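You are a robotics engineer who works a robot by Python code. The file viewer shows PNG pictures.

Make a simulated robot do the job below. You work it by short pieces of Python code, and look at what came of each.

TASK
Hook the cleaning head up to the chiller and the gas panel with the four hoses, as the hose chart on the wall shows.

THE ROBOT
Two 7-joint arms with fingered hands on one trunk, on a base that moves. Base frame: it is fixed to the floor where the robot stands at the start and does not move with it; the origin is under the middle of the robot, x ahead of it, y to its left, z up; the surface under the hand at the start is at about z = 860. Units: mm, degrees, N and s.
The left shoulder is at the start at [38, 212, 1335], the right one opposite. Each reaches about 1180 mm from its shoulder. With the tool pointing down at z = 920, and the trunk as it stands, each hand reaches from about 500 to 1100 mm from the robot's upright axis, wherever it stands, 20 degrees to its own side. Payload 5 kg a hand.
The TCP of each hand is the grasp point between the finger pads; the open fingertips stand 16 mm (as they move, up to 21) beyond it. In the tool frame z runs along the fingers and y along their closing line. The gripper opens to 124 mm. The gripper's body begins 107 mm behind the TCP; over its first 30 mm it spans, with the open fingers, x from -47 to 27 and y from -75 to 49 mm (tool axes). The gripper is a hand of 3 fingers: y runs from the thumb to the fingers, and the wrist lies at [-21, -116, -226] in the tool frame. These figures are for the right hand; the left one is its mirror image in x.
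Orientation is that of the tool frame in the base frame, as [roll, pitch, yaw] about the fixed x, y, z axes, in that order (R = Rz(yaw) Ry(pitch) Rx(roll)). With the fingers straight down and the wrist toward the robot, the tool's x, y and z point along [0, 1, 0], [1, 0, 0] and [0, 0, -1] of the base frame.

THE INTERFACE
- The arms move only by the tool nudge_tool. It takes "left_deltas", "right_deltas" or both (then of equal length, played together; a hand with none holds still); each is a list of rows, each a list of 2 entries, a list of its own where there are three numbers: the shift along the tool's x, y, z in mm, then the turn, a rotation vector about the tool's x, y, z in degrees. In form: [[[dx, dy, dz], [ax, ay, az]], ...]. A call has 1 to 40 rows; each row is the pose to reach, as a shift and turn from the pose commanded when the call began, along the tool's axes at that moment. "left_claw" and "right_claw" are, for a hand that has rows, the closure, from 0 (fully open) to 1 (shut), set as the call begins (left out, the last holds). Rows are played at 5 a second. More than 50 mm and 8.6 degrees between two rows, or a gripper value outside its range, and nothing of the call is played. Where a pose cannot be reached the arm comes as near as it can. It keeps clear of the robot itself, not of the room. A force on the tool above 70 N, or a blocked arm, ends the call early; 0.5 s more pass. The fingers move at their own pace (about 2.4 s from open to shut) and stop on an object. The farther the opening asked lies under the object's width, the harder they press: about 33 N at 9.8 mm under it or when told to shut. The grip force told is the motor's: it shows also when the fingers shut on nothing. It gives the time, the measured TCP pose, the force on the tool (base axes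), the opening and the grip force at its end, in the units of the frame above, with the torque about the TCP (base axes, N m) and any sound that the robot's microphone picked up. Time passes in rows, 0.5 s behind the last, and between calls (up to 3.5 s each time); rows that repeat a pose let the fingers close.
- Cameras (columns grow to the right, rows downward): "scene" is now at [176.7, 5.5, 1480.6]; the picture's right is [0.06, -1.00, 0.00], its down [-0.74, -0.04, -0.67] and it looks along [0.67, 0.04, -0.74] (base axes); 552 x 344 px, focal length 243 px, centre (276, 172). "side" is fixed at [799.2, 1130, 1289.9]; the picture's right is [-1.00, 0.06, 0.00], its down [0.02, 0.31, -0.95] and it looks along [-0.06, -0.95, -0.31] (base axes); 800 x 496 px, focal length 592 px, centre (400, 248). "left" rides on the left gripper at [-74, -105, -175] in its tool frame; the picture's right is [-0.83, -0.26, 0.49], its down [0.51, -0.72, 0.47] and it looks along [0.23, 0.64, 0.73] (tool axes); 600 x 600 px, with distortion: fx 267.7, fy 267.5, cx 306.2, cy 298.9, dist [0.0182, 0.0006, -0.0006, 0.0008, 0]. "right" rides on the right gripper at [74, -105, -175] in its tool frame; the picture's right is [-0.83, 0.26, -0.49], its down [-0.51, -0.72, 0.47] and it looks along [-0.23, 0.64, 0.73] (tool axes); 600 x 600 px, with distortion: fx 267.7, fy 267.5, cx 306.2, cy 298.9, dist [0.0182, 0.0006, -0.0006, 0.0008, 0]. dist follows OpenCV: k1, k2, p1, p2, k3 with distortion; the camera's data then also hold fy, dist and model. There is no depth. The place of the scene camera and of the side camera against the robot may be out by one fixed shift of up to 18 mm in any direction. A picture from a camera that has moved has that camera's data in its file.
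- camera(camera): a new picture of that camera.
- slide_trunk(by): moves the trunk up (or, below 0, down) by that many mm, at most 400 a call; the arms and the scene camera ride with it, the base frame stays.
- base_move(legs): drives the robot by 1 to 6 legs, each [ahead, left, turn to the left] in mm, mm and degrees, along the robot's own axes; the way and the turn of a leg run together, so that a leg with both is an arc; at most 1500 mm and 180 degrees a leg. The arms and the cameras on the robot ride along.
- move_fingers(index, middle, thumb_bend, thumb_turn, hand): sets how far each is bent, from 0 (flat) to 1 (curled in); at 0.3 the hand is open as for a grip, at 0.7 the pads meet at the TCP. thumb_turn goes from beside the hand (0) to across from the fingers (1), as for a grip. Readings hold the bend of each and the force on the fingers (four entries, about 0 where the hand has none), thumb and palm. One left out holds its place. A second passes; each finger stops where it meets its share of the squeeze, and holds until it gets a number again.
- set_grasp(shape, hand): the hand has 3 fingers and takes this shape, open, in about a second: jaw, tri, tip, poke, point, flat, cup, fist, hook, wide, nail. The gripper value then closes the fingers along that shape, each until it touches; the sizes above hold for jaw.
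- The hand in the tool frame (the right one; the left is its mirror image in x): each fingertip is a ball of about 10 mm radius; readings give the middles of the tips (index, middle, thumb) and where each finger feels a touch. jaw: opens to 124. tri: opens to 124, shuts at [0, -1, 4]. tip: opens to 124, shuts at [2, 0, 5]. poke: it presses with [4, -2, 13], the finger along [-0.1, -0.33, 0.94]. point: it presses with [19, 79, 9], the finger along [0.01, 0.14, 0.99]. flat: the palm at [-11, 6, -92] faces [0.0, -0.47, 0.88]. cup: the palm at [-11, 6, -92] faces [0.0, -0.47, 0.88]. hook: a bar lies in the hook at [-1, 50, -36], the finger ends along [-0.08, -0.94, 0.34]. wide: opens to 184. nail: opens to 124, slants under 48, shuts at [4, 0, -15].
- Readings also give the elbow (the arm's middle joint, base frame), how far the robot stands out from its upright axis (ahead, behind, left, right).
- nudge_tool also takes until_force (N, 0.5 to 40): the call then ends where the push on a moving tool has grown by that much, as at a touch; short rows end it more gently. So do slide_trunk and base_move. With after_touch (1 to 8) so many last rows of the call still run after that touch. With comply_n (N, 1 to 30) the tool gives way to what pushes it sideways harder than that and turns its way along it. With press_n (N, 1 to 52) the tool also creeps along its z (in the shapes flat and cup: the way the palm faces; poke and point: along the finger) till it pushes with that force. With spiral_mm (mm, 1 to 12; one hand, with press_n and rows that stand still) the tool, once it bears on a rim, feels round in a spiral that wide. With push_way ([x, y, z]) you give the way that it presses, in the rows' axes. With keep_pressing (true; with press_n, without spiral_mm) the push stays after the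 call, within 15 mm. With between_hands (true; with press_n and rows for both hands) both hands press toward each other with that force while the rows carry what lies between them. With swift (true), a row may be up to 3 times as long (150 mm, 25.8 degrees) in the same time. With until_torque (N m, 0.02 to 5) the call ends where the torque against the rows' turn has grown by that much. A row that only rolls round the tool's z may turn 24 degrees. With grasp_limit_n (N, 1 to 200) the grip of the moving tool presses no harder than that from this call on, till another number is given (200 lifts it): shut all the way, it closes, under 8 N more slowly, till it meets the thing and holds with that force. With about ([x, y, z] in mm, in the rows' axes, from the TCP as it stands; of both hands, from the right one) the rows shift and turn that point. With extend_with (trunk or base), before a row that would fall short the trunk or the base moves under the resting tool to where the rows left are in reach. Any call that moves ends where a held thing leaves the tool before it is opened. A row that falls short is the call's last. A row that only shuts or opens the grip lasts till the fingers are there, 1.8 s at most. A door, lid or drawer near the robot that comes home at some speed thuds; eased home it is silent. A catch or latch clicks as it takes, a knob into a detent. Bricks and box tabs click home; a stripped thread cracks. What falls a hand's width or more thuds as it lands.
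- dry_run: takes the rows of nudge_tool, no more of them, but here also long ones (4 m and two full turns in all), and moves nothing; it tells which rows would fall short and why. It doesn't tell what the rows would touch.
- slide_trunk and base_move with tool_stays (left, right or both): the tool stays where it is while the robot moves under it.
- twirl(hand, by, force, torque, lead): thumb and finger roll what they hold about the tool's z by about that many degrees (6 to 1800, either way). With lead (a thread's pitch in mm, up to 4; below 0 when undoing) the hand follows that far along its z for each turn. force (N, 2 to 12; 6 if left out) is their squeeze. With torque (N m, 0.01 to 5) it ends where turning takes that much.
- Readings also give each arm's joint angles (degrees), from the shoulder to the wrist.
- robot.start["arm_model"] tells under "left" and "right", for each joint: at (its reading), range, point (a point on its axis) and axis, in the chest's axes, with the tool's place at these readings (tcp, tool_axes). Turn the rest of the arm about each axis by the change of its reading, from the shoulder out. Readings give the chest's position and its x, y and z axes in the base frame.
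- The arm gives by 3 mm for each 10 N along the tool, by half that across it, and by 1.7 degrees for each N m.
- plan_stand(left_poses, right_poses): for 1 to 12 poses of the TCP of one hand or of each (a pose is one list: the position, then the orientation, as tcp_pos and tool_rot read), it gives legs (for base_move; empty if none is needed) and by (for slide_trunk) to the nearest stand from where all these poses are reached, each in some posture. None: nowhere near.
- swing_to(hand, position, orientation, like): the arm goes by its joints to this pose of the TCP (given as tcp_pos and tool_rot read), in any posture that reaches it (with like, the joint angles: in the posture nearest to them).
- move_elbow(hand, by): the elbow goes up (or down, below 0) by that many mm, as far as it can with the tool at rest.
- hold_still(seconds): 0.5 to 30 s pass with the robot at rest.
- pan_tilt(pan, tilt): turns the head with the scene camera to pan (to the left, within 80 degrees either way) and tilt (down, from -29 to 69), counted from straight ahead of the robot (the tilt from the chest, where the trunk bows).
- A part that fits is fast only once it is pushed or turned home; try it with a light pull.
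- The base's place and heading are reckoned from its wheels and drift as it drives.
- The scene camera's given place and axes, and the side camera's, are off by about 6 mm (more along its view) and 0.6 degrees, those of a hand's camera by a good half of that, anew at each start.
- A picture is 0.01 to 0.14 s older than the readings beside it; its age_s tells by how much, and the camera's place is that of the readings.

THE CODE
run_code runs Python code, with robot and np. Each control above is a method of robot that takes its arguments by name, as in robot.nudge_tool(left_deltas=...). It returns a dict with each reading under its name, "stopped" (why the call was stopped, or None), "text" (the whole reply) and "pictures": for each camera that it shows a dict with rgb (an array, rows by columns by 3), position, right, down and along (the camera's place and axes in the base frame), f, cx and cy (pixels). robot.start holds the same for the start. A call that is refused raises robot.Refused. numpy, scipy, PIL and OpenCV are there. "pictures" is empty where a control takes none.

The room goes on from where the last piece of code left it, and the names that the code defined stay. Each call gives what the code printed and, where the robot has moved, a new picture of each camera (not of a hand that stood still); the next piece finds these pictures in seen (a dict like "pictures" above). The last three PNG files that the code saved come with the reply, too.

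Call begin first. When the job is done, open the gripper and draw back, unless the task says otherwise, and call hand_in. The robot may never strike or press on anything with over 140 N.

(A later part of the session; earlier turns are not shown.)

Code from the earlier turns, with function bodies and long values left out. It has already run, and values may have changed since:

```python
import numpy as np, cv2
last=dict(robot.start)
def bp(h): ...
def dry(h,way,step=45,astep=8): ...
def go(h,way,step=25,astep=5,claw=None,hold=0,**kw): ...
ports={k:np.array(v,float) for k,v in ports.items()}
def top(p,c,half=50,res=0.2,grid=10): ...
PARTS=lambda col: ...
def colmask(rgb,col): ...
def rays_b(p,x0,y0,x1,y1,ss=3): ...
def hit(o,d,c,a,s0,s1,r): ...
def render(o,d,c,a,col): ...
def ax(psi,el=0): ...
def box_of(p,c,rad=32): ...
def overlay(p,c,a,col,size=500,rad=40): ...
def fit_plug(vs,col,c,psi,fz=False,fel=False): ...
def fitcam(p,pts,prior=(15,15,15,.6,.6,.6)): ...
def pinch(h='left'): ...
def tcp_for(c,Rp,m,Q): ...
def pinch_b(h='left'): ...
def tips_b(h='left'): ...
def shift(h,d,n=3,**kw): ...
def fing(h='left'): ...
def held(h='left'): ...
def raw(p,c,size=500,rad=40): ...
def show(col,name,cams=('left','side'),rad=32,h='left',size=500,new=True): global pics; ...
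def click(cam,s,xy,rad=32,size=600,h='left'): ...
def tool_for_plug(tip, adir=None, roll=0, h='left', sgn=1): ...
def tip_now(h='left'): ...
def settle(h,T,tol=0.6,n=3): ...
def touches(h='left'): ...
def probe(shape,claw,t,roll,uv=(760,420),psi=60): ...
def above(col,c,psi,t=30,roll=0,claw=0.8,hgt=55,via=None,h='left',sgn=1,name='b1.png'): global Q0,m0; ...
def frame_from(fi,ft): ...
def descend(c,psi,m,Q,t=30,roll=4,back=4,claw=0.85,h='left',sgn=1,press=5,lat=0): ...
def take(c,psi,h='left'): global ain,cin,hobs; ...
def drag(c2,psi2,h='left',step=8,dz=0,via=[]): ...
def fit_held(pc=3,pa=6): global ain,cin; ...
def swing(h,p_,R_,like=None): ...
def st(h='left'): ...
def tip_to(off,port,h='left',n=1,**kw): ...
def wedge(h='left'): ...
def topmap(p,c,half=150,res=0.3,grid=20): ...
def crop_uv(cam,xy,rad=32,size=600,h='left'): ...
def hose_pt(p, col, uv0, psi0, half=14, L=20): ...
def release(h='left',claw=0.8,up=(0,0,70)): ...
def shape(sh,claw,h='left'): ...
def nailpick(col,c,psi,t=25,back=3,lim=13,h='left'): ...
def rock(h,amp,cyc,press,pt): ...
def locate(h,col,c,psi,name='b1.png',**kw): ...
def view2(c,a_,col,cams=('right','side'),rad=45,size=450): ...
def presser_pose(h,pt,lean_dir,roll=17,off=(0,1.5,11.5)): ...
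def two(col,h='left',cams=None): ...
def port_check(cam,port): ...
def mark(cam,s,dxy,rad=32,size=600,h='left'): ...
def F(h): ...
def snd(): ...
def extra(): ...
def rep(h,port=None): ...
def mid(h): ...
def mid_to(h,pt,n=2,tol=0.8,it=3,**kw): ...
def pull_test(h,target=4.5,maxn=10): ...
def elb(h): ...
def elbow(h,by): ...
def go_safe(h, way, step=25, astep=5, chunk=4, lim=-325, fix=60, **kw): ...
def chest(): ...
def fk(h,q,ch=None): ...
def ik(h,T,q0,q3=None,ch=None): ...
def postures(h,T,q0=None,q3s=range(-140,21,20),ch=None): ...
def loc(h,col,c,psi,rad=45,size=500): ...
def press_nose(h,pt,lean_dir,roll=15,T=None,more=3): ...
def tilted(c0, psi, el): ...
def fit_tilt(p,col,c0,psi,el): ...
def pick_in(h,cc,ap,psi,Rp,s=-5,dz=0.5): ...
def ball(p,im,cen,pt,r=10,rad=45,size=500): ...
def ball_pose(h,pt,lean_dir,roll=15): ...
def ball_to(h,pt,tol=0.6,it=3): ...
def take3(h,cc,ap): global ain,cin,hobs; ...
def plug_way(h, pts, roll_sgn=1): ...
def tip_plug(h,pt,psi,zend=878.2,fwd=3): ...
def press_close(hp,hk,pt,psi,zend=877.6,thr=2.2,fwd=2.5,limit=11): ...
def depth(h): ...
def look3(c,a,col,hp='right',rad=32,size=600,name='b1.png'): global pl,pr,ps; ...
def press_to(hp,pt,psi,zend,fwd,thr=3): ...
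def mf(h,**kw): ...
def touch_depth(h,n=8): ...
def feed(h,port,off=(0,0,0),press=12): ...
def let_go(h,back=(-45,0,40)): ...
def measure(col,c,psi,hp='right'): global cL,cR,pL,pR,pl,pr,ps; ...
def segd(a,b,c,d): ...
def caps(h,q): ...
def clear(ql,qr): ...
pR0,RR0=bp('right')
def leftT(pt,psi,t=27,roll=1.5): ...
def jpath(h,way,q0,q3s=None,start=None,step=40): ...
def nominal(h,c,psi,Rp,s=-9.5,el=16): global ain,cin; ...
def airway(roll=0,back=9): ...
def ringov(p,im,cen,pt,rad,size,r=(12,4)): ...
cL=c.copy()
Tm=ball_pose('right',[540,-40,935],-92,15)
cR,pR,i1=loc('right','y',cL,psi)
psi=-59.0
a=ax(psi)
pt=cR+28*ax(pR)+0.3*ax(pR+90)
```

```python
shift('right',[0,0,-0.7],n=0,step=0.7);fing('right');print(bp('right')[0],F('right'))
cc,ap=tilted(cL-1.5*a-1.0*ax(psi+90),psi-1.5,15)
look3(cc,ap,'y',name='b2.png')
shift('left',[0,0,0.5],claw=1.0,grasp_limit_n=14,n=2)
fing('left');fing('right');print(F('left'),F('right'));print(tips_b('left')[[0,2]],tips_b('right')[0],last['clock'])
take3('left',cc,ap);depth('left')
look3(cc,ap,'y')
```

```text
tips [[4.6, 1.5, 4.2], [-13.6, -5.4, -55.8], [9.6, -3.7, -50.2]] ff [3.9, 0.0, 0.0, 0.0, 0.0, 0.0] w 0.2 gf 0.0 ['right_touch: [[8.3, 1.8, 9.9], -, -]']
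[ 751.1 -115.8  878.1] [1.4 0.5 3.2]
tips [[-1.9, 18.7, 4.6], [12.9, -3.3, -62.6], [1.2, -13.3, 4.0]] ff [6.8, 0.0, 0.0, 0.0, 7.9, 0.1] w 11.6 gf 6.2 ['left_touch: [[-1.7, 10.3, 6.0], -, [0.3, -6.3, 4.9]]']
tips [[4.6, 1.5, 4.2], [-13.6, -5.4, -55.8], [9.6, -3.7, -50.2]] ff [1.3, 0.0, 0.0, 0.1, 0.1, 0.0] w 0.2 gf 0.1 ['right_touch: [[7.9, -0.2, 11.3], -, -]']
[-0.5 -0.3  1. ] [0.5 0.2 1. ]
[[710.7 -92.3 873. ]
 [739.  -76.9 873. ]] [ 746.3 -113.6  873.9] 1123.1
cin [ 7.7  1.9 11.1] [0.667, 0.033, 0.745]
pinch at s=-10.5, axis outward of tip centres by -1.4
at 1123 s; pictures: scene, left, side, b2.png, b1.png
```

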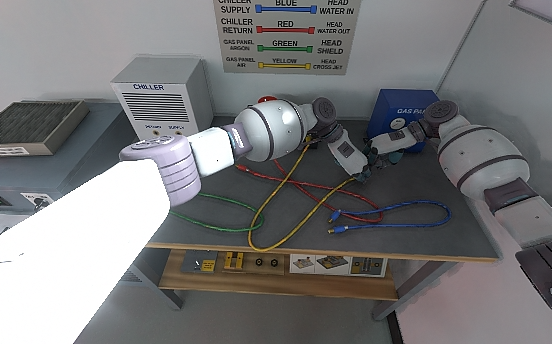

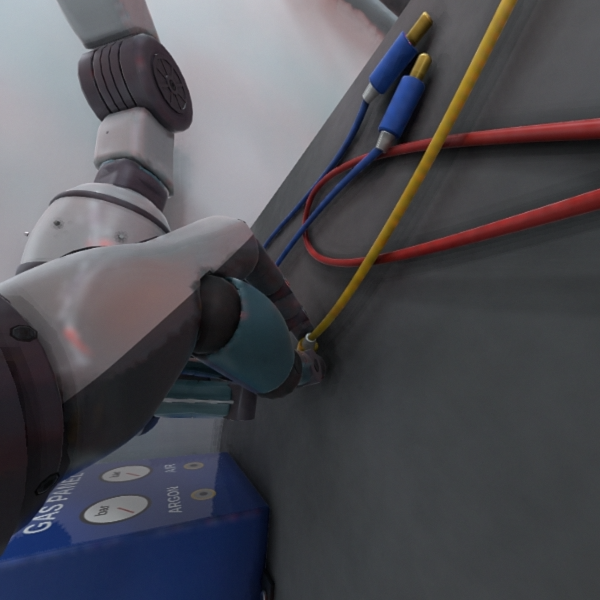

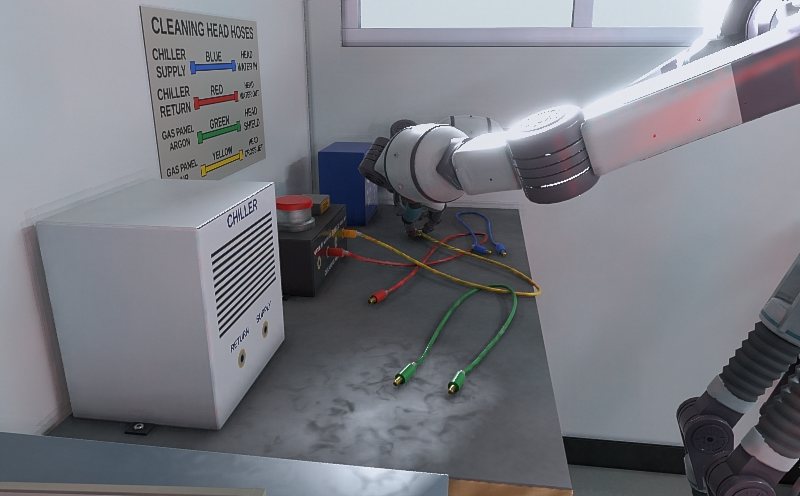

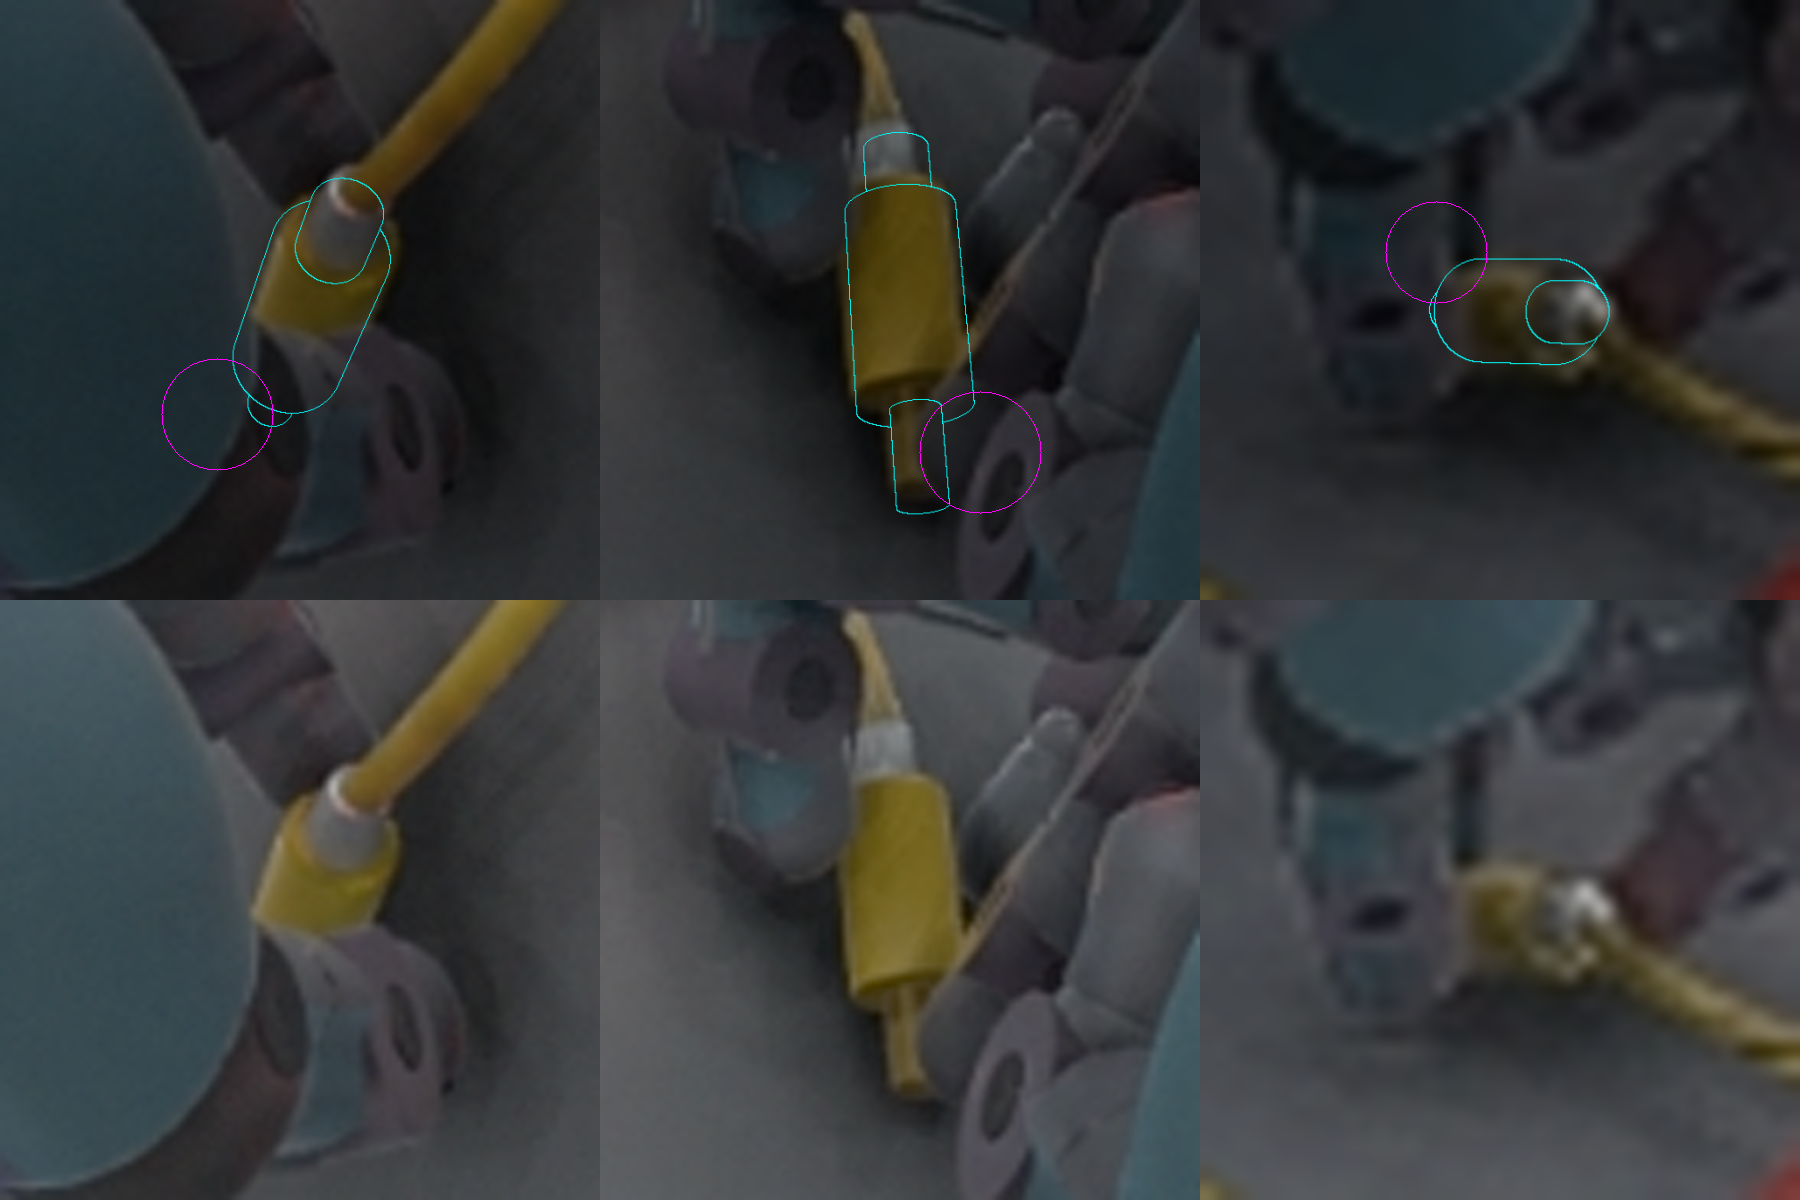

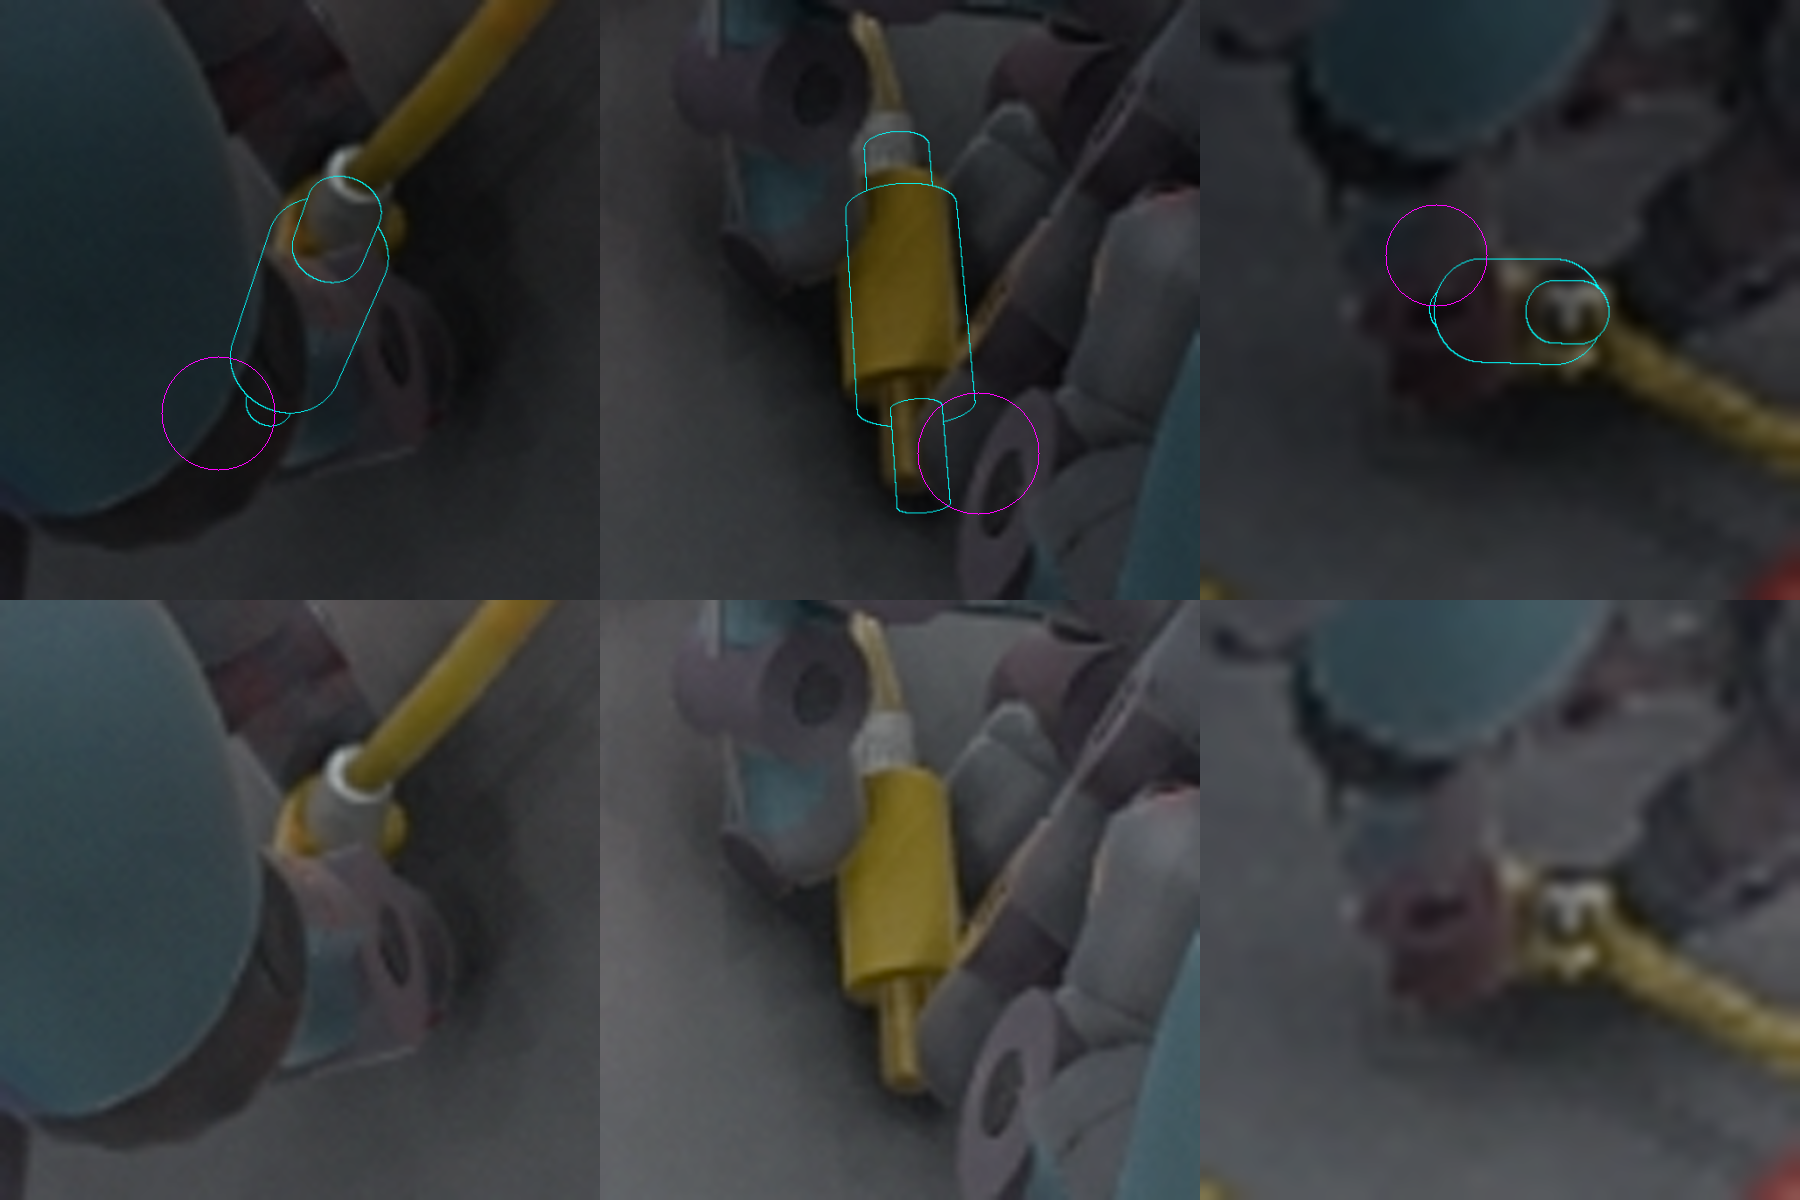

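```python
cc,ap=tilted(cL-2.8*a-2.3*ax(psi+90),psi-1.5,16);take3('left',cc,ap);depth('left')
shift('right',[6,-12,14],n=0,step=8);fing('left')
elbow('right',-65);fing('left')
Rr=bp('right')[1]
go_safe('right',[ball_pose('right',[700,-146,930],-88,15),ball_pose('right',[610,-110,935],-90,15),Tm,ball_pose('right',[440,20,932],-96,15)],step=35,chunk=3,fix=-40)
fing('left');show('y','b1.png',('left','side','scene'),rad=32,h='left',size=600)
```

```text
cin [ 6.9  3.2 10.4] [0.654, 0.032, 0.756]
pinch at s=-9.4, axis outward of tip centres by -1.5
tips [[-1.9, 18.7, 4.6], [12.5, -1.7, -71.5], [1.2, -13.3, 4.0]] ff [6.4, 0.1, 0.0, 0.0, 6.9, 0.0] w 11.6 gf 6.4 ['left_touch: [[-1.7, 10.2, 5.0], -, [0.0, -4.6, 5.1]]']
right uvz [ 757.4 -128.9  893. ] F [0.4 0.3 0.6] w 0.2 gf 0.1 elb [ 357. -220. 1020.] j [58, 19, -1, 60, 69, -108, -88] t 1125.8
tips [[-1.9, 18.7, 4.6], [12.5, -1.7, -71.5], [1.2, -13.3, 4.0]] ff [6.3, 0.0, 0.1, 0.1, 6.9, 0.0] w 10.2 gf 6.4 ['left_touch: [[-2.3, 11.4, 5.2], -, [0.8, -6.0, 5.3]]']
right uvz [446.   18.5 936.1] F [0.8 0.1 0.7] w 0.2 gf 0.1 elb [  83. -296.  918.] j [19, 30, -5, 127, 79, -89, -47] t 1130.5
tips [[-1.9, 18.7, 4.6], [12.5, -1.7, -71.5], [1.2, -13.3, 4.0]] ff [6.0, 0.0, 0.1, 0.1, 6.1, 0.0] w 9.8 gf 5.9 ['left_touch: [[-0.7, 10.8, 4.3], -, [0.3, -4.5, 3.8]]']
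{'left': (252, 306, 350, 404), 'side': (397, 212, 435, 250), 'scene': (344, 160, 372, 188)}
at 1130 s; pictures: scene, right, side, b1.png
```

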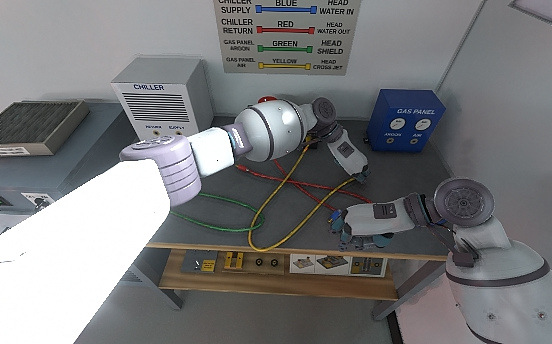

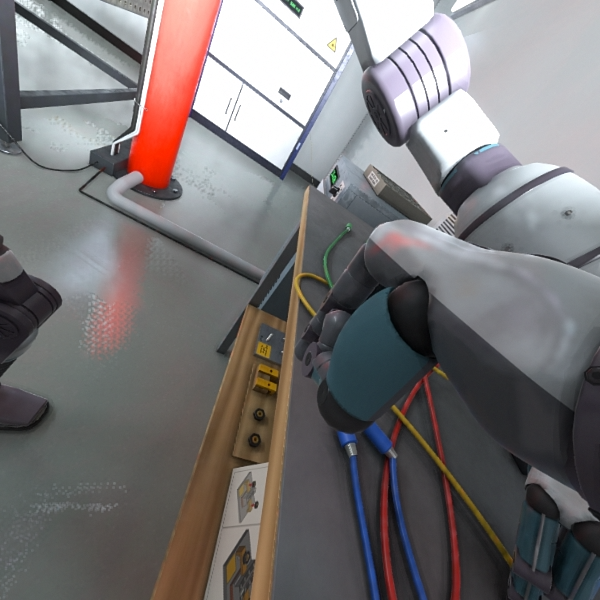

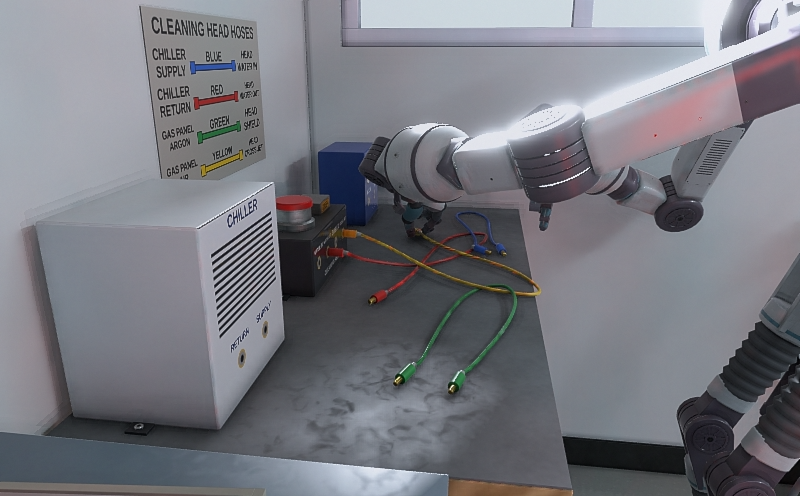

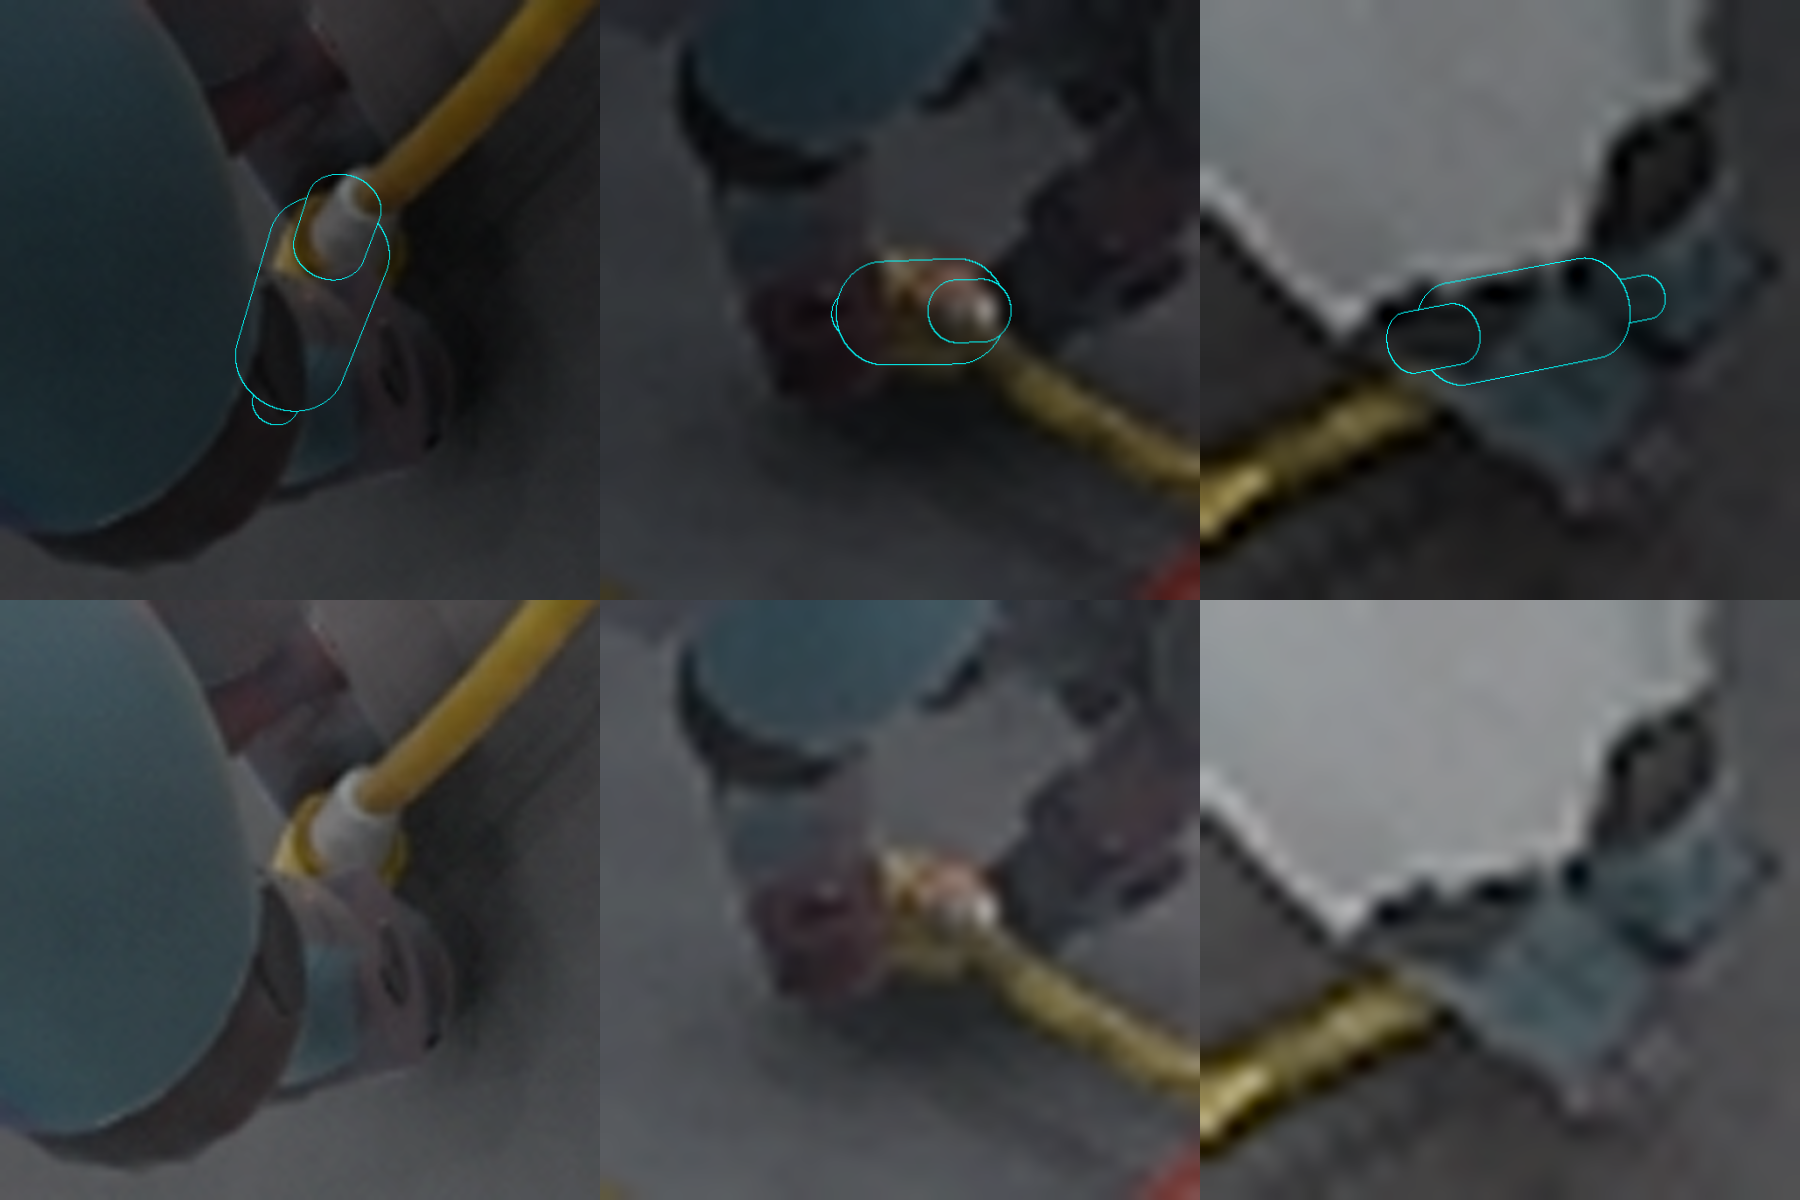

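```python
shift('left',[0,0,1.0],claw=1.0,grasp_limit_n=15,n=3);fing('left');print(extra())
print([l for l in last['text'].split('\n') if l.startswith('left_')])
```

```text
tips [[-1.9, 18.7, 4.6], [12.5, -1.7, -71.5], [1.1, -14.3, 4.2]] ff [6.9, 0.0, 0.0, 0.0, 7.4, 0.0] w 11.4 gf 6.6 ['left_touch: [[-2.3, 10.5, 4.8], -, [0.8, -6.5, 4.7]]']
[]
['left_tcp_pos: [695.7, -221.3, 876.2]', 'left_tool_rot: [175.4, -32.9, -66.2]', 'left_contact_force: [-0.2, -0.8, 0.7]', 'left_mean force: [-0.19, -0.52, 0.18]', 'left_wrist_torque: [-0.02, 0.02, 0.03]', 'left_width: 11.4', 'left_gripper_force: 6.6', 'left_shape: tip', 'left_bend: [0.64, 1.0, 0.69, 1.0]', 'left_finger forces: [6.9, 0.0, 0.0, 0.0, 7.4, 0.0]', 'left_fingertips: [[-1.9, 18.7, 4.6], [12.5, -1.7, -71.5], [1.1, -14.3, 4.2]]', 'left_touch: [[-2.3, 10.5, 4.8], -, [0.8, -6.5, 4.7]]', 'left_joint angles: [82.6, 7.5, -80.8, 57.4, 117.3, -64.6, -123.5]', 'left_elbow: [538.8, 284.6, 1143.8]']
at 1132 s; pictures: scene, side
```

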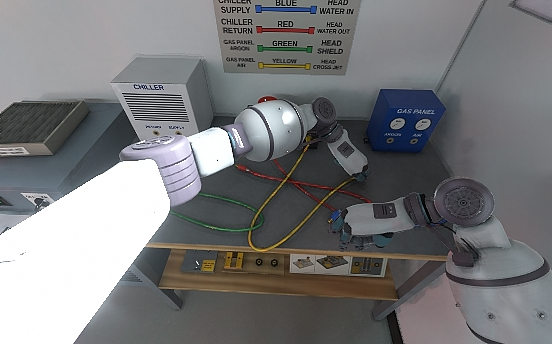

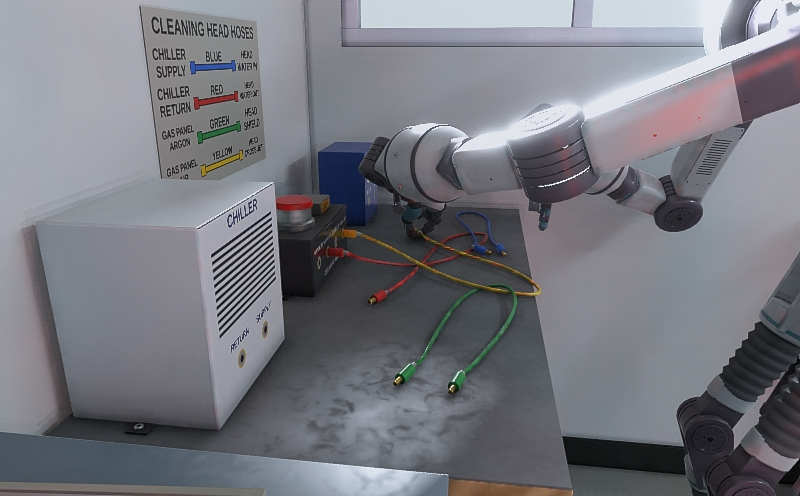

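```python
shift('left',[0,0,0],claw=0.96,grasp_limit_n=14,n=3);fing('left')
if last['left_finger forces'][0]<10:
    shift('left',[0,0,0],claw=1.0,grasp_limit_n=14,n=3);fing('left')
show('y','b1.png',('left','side'),rad=32,h='left',size=600)
```

```text
tips [[-1.9, 18.7, 4.6], [12.5, -1.7, -71.5], [1.1, -14.3, 4.2]] ff [6.9, 0.0, 0.0, 0.0, 7.6, 0.0] w 11.2 gf 5.8 ['left_touch: [[-1.5, 10.4, 4.8], -, [-0.3, -5.7, 5.2]]']
tips [[-1.9, 18.7, 4.6], [12.5, -1.7, -71.5], [1.1, -14.3, 4.2]] ff [6.9, 0.1, 0.0, 0.1, 7.6, 0.0] w 11.2 gf 6.9 ['left_touch: [[-1.6, 10.2, 5.3], -, [0.4, -6.2, 5.0]]']
{'left': (253, 306, 351, 404), 'side': (397, 212, 435, 250)}
at 1134 s; pictures: scene, side, b1.png
```

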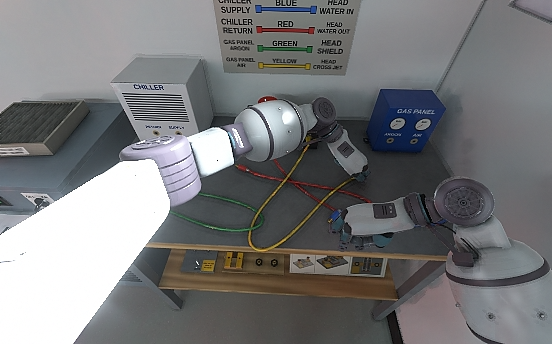

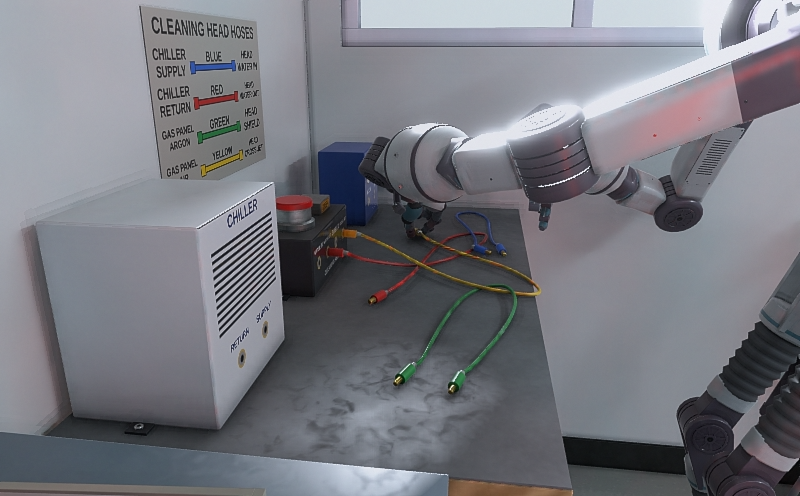

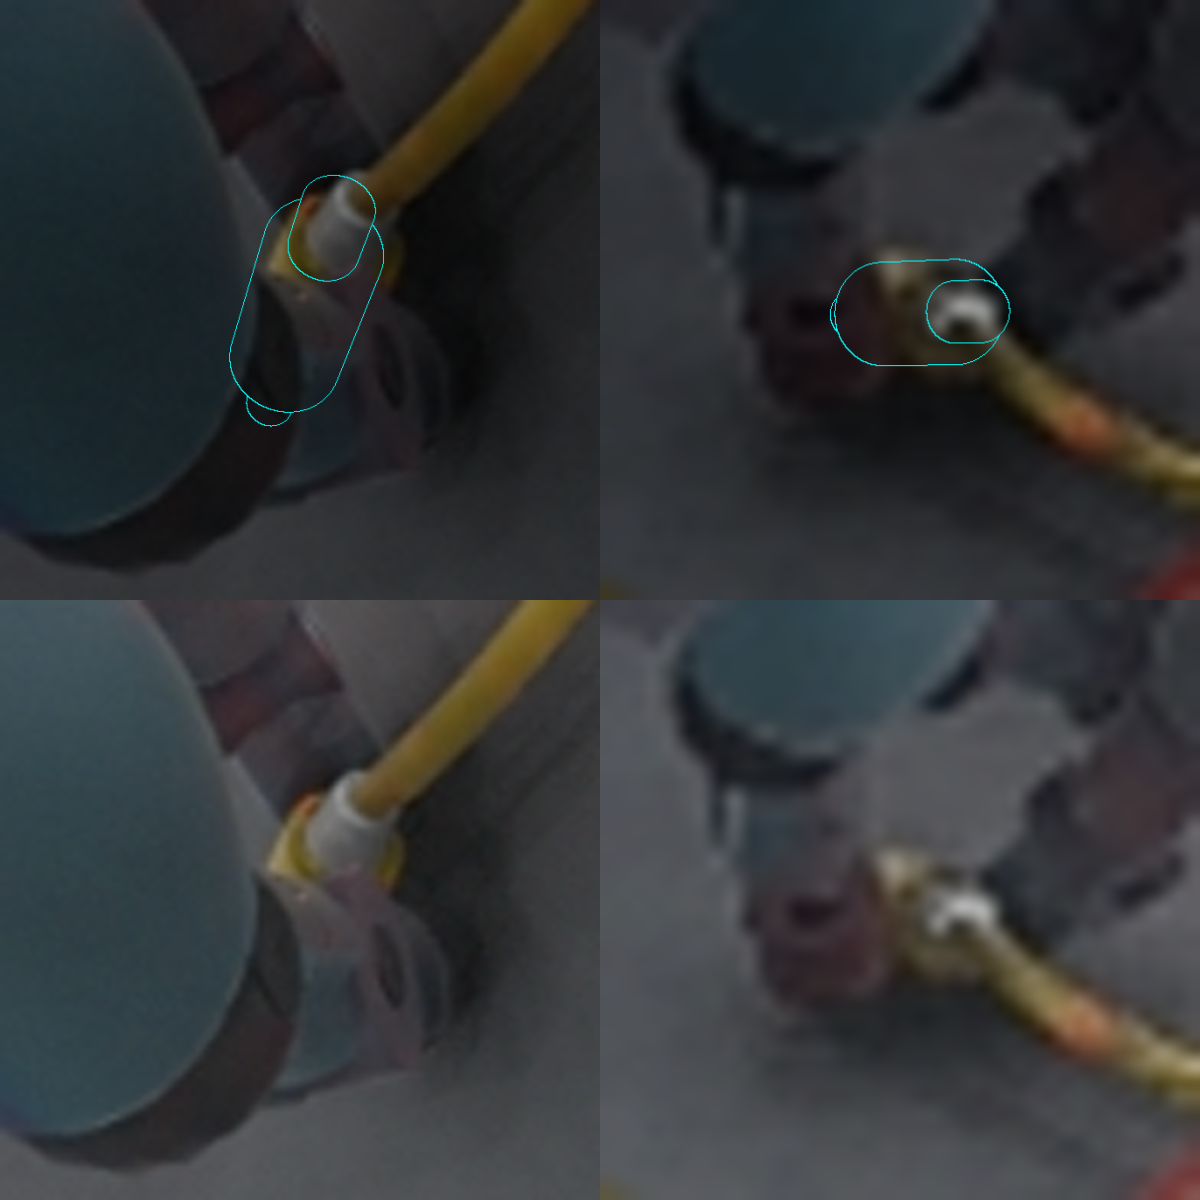

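```python
hobs=[];mark('left',-23.5,(25,-8));mark('left',-15,(12,-3));mark('side',-20,(0,0));fit_held(2,4);depth('left')
qL=np.array(last['left_joint angles']);qr=np.array(last['right_joint angles'])
pts=[((746,-128,885),-60,-10,0),((738,-215,905),-55,-3,0),((752,-300,912),-35,0,0),((805,-312,914),-10,0,0),(ports['air']+[-11,0,0],0,0,0)]
W=plug_way('left',pts,1);JL=jpath('left',W,qL)
for q,e,T in JL[::2]+JL[-1:]: print(q.round().astype(int).tolist(),round(e,1),round(clear(q,qr)),caps('left',q)[-1][0].round())
print(dry('left',W))
```

```text
change [-1.1 -1.1 -2.  -6.6  0.6] res [-0.6  0.3  0.3 -0.2  0.2  0.8] cin [5.8 2.1 8.4] ain [0.736, 0.02, 0.677]
pinch at s=-7.2, axis outward of tip centres by -1.2
[85, 6, -82, 58, 115, -64, -122] 0.0 148 [ 737.   94. 1002.]
[84, 4, -82, 60, 113, -57, -119] 0.0 119 [714.  42. 999.]
[84, 1, -84, 62, 108, -45, -109] 0.0 81 [680. -18. 996.]
[87, -4, -91, 62, 95, -30, -85] 0.0 44 [636. -93. 993.]
[89, -7, -96, 60, 75, -25, -56] 0.0 33 [ 622. -129.  994.]
[87, -12, -92, 56, 52, -29, -31] 0.0 12 [ 613. -173.  995.]
[87, -16, -91, 45, 47, -30, -24] 0.0 16 [ 646. -191.  995.]
[87, -16, -91, 45, 47, -30, -24] 0.0 16 [ 646. -191.  995.]
every row is in reach
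left fingertips at the last pose, as now bent (base frame): [[749.0, -465.0, 913.0], [712.0, -438.0, 979.0], [756.0, -434.0, 916.0]]
at 1134 s; pictures: scene, side
```

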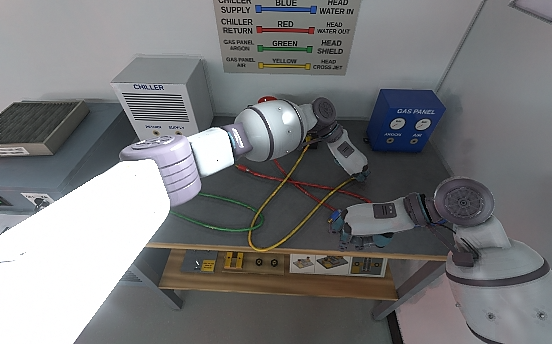

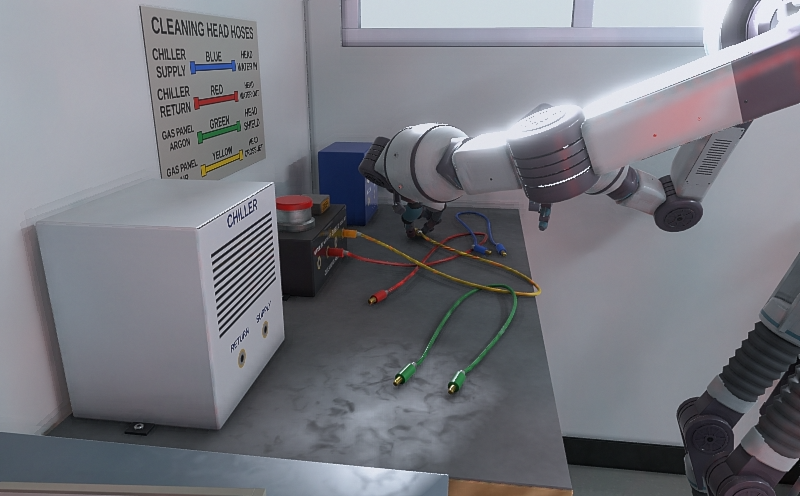

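```python
go('right',[(pR0+[-165,0,22],RR0)],step=35);st('right');qr=np.array(last['right_joint angles'])
print(min(round(clear(q,qr)) for q,e,T in JL))
go('left',W,step=26,astep=6,hold=1);st('left');fing('left')
show('y','b1.png',('left','side'),rad=32,h='left',size=700);print(tip_now('left')[0]-ports['air'])
```

```text
right uvz [369.2  67.7 930.1] F [-0.   0.1  0.3] w 0.2 gf 0.0 elb [  17. -277.  905.] j [10, 27, -7, 138, 70, -86, -42] t 1134.7
62
left uvz [ 823.6 -293.6  921. ] F [-0.2  0.7  0. ] w 10.2 gf 6.3 elb [ 453.  189. 1179.] j [87, -16, -89, 45, 46, -30, -25] t 1138.8
tips [[-3.3, 17.0, 5.1], [12.5, -1.7, -71.5], [0.7, -13.9, 3.4]] ff [6.7, 0.2, 0.0, 0.0, 7.0, 0.1] w 10.2 gf 6.3 ['left_touch: [[-0.3, 8.9, 4.9], -, [-0.1, -5.2, 4.4]]']
{'left': (252, 303, 352, 403), 'side': (370, 175, 404, 209)}
[-8.6 -1.4  4.9]
at 1139 s; pictures: scene, right, left, side, b1.png
```

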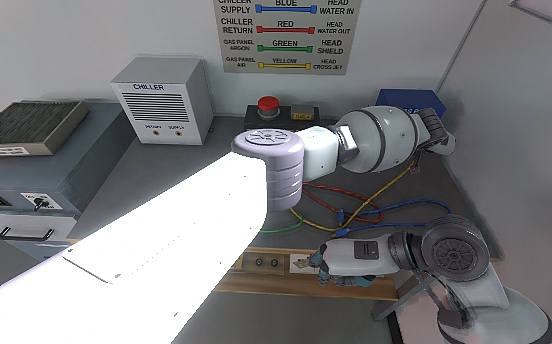

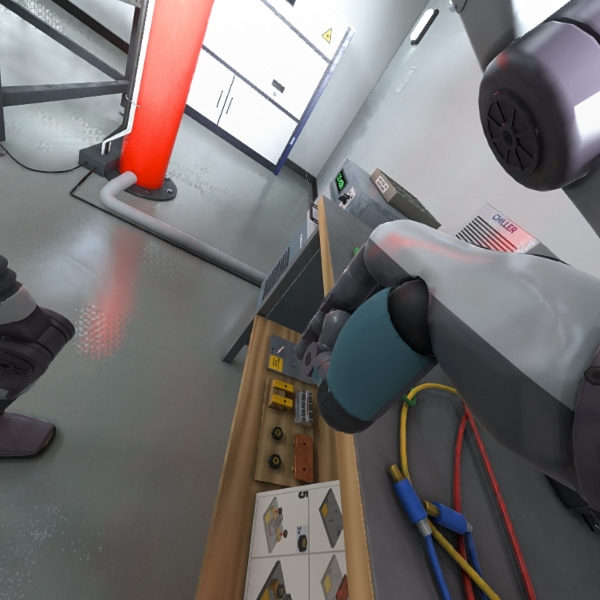

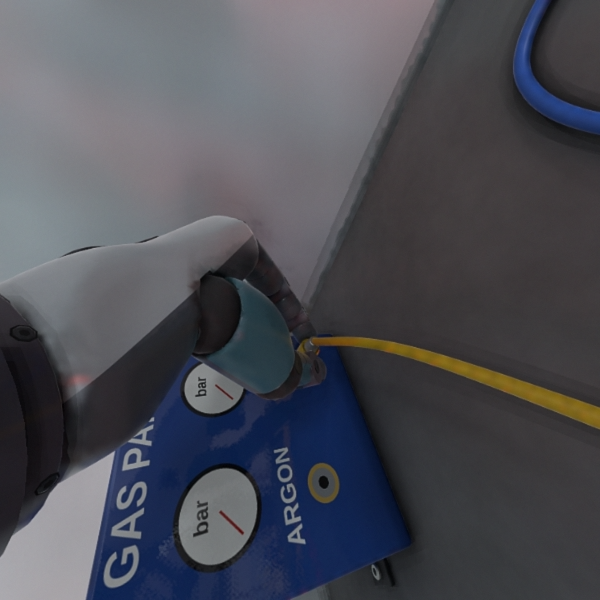

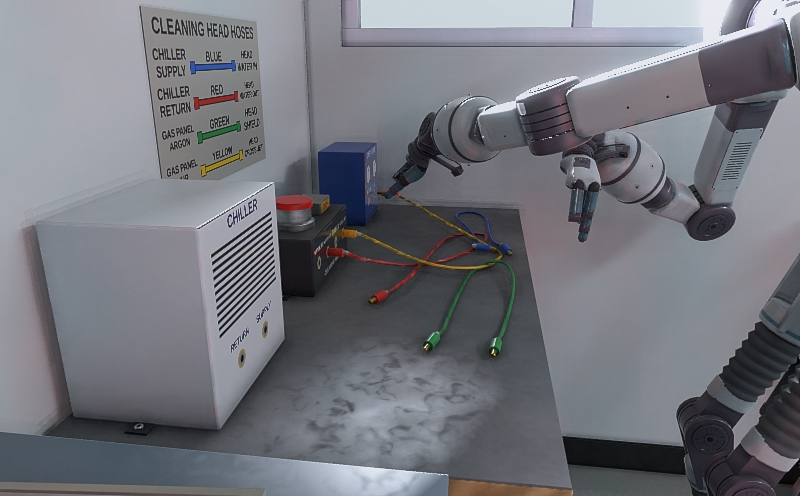

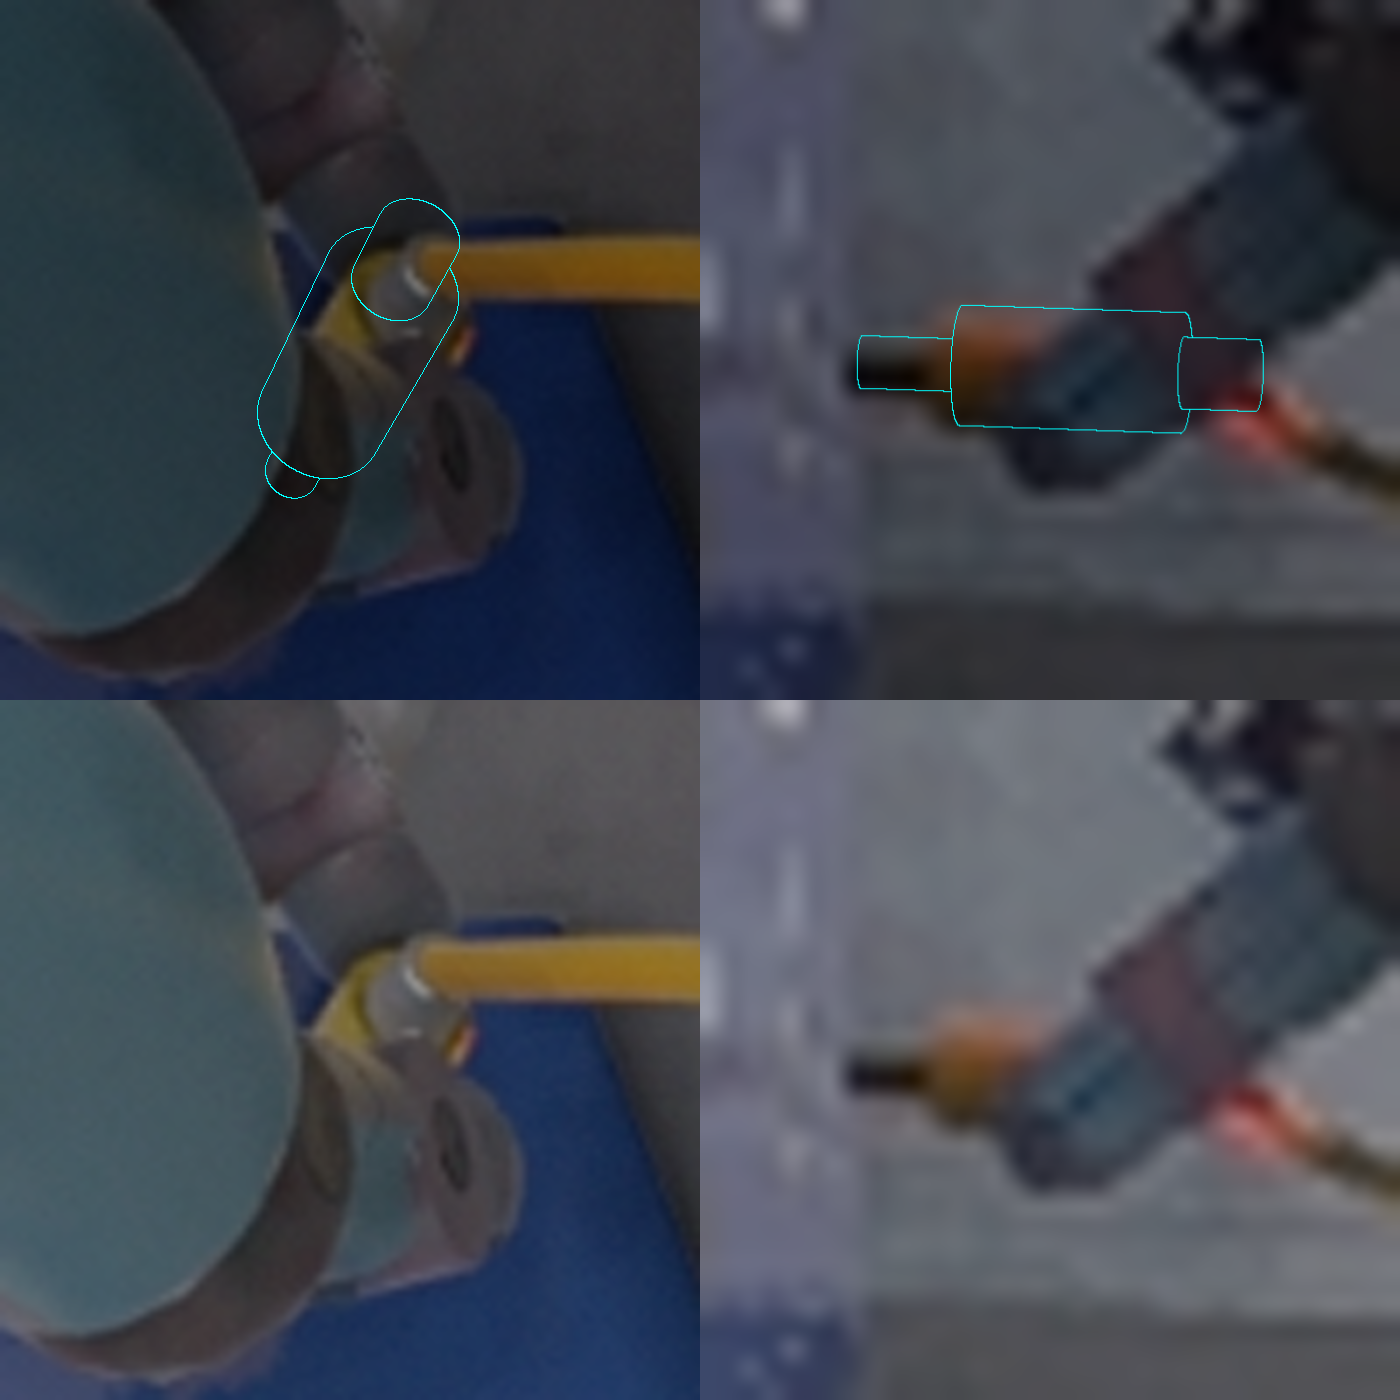

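```python
hobs=[]
for cam,s,d in (('side',28.5,(-17,14)),('side',15,(-26,12)),('side',-24,(-22,34)),('left',-23.5,(19,30)),('left',-15,(15,26))): mark(cam,s,d,size=700)
fit_held(3,8);depth('left');print('tip',tip_now('left')[0]-ports['air'],tip_now('left')[1].round(3).tolist())
show('y','b1.png',('left','side'),rad=32,h='left',size=700,new=False);port_check('left','argon')
```

```text
change [ 0.7 -1.   3.6 -1.3 -2.6] res [-0.2 -0.2  0.2  0.1 -0.1 -0.6 -0.  -0.   0.2 -0. ] cin [ 6.4  1.1 12. ] ain [0.749, 0.066, 0.659]
pinch at s=-10.9, axis outward of tip centres by 0.8
tip [-5.8 -1.6  3.4] [0.999, -0.048, 0.026]
{'left': (254, 306, 352, 404), 'side': (369, 176, 403, 210)}
left port seen off by [ 0.   0.3 -0.6] 0.83
at 1139 s; pictures: b1.png
```

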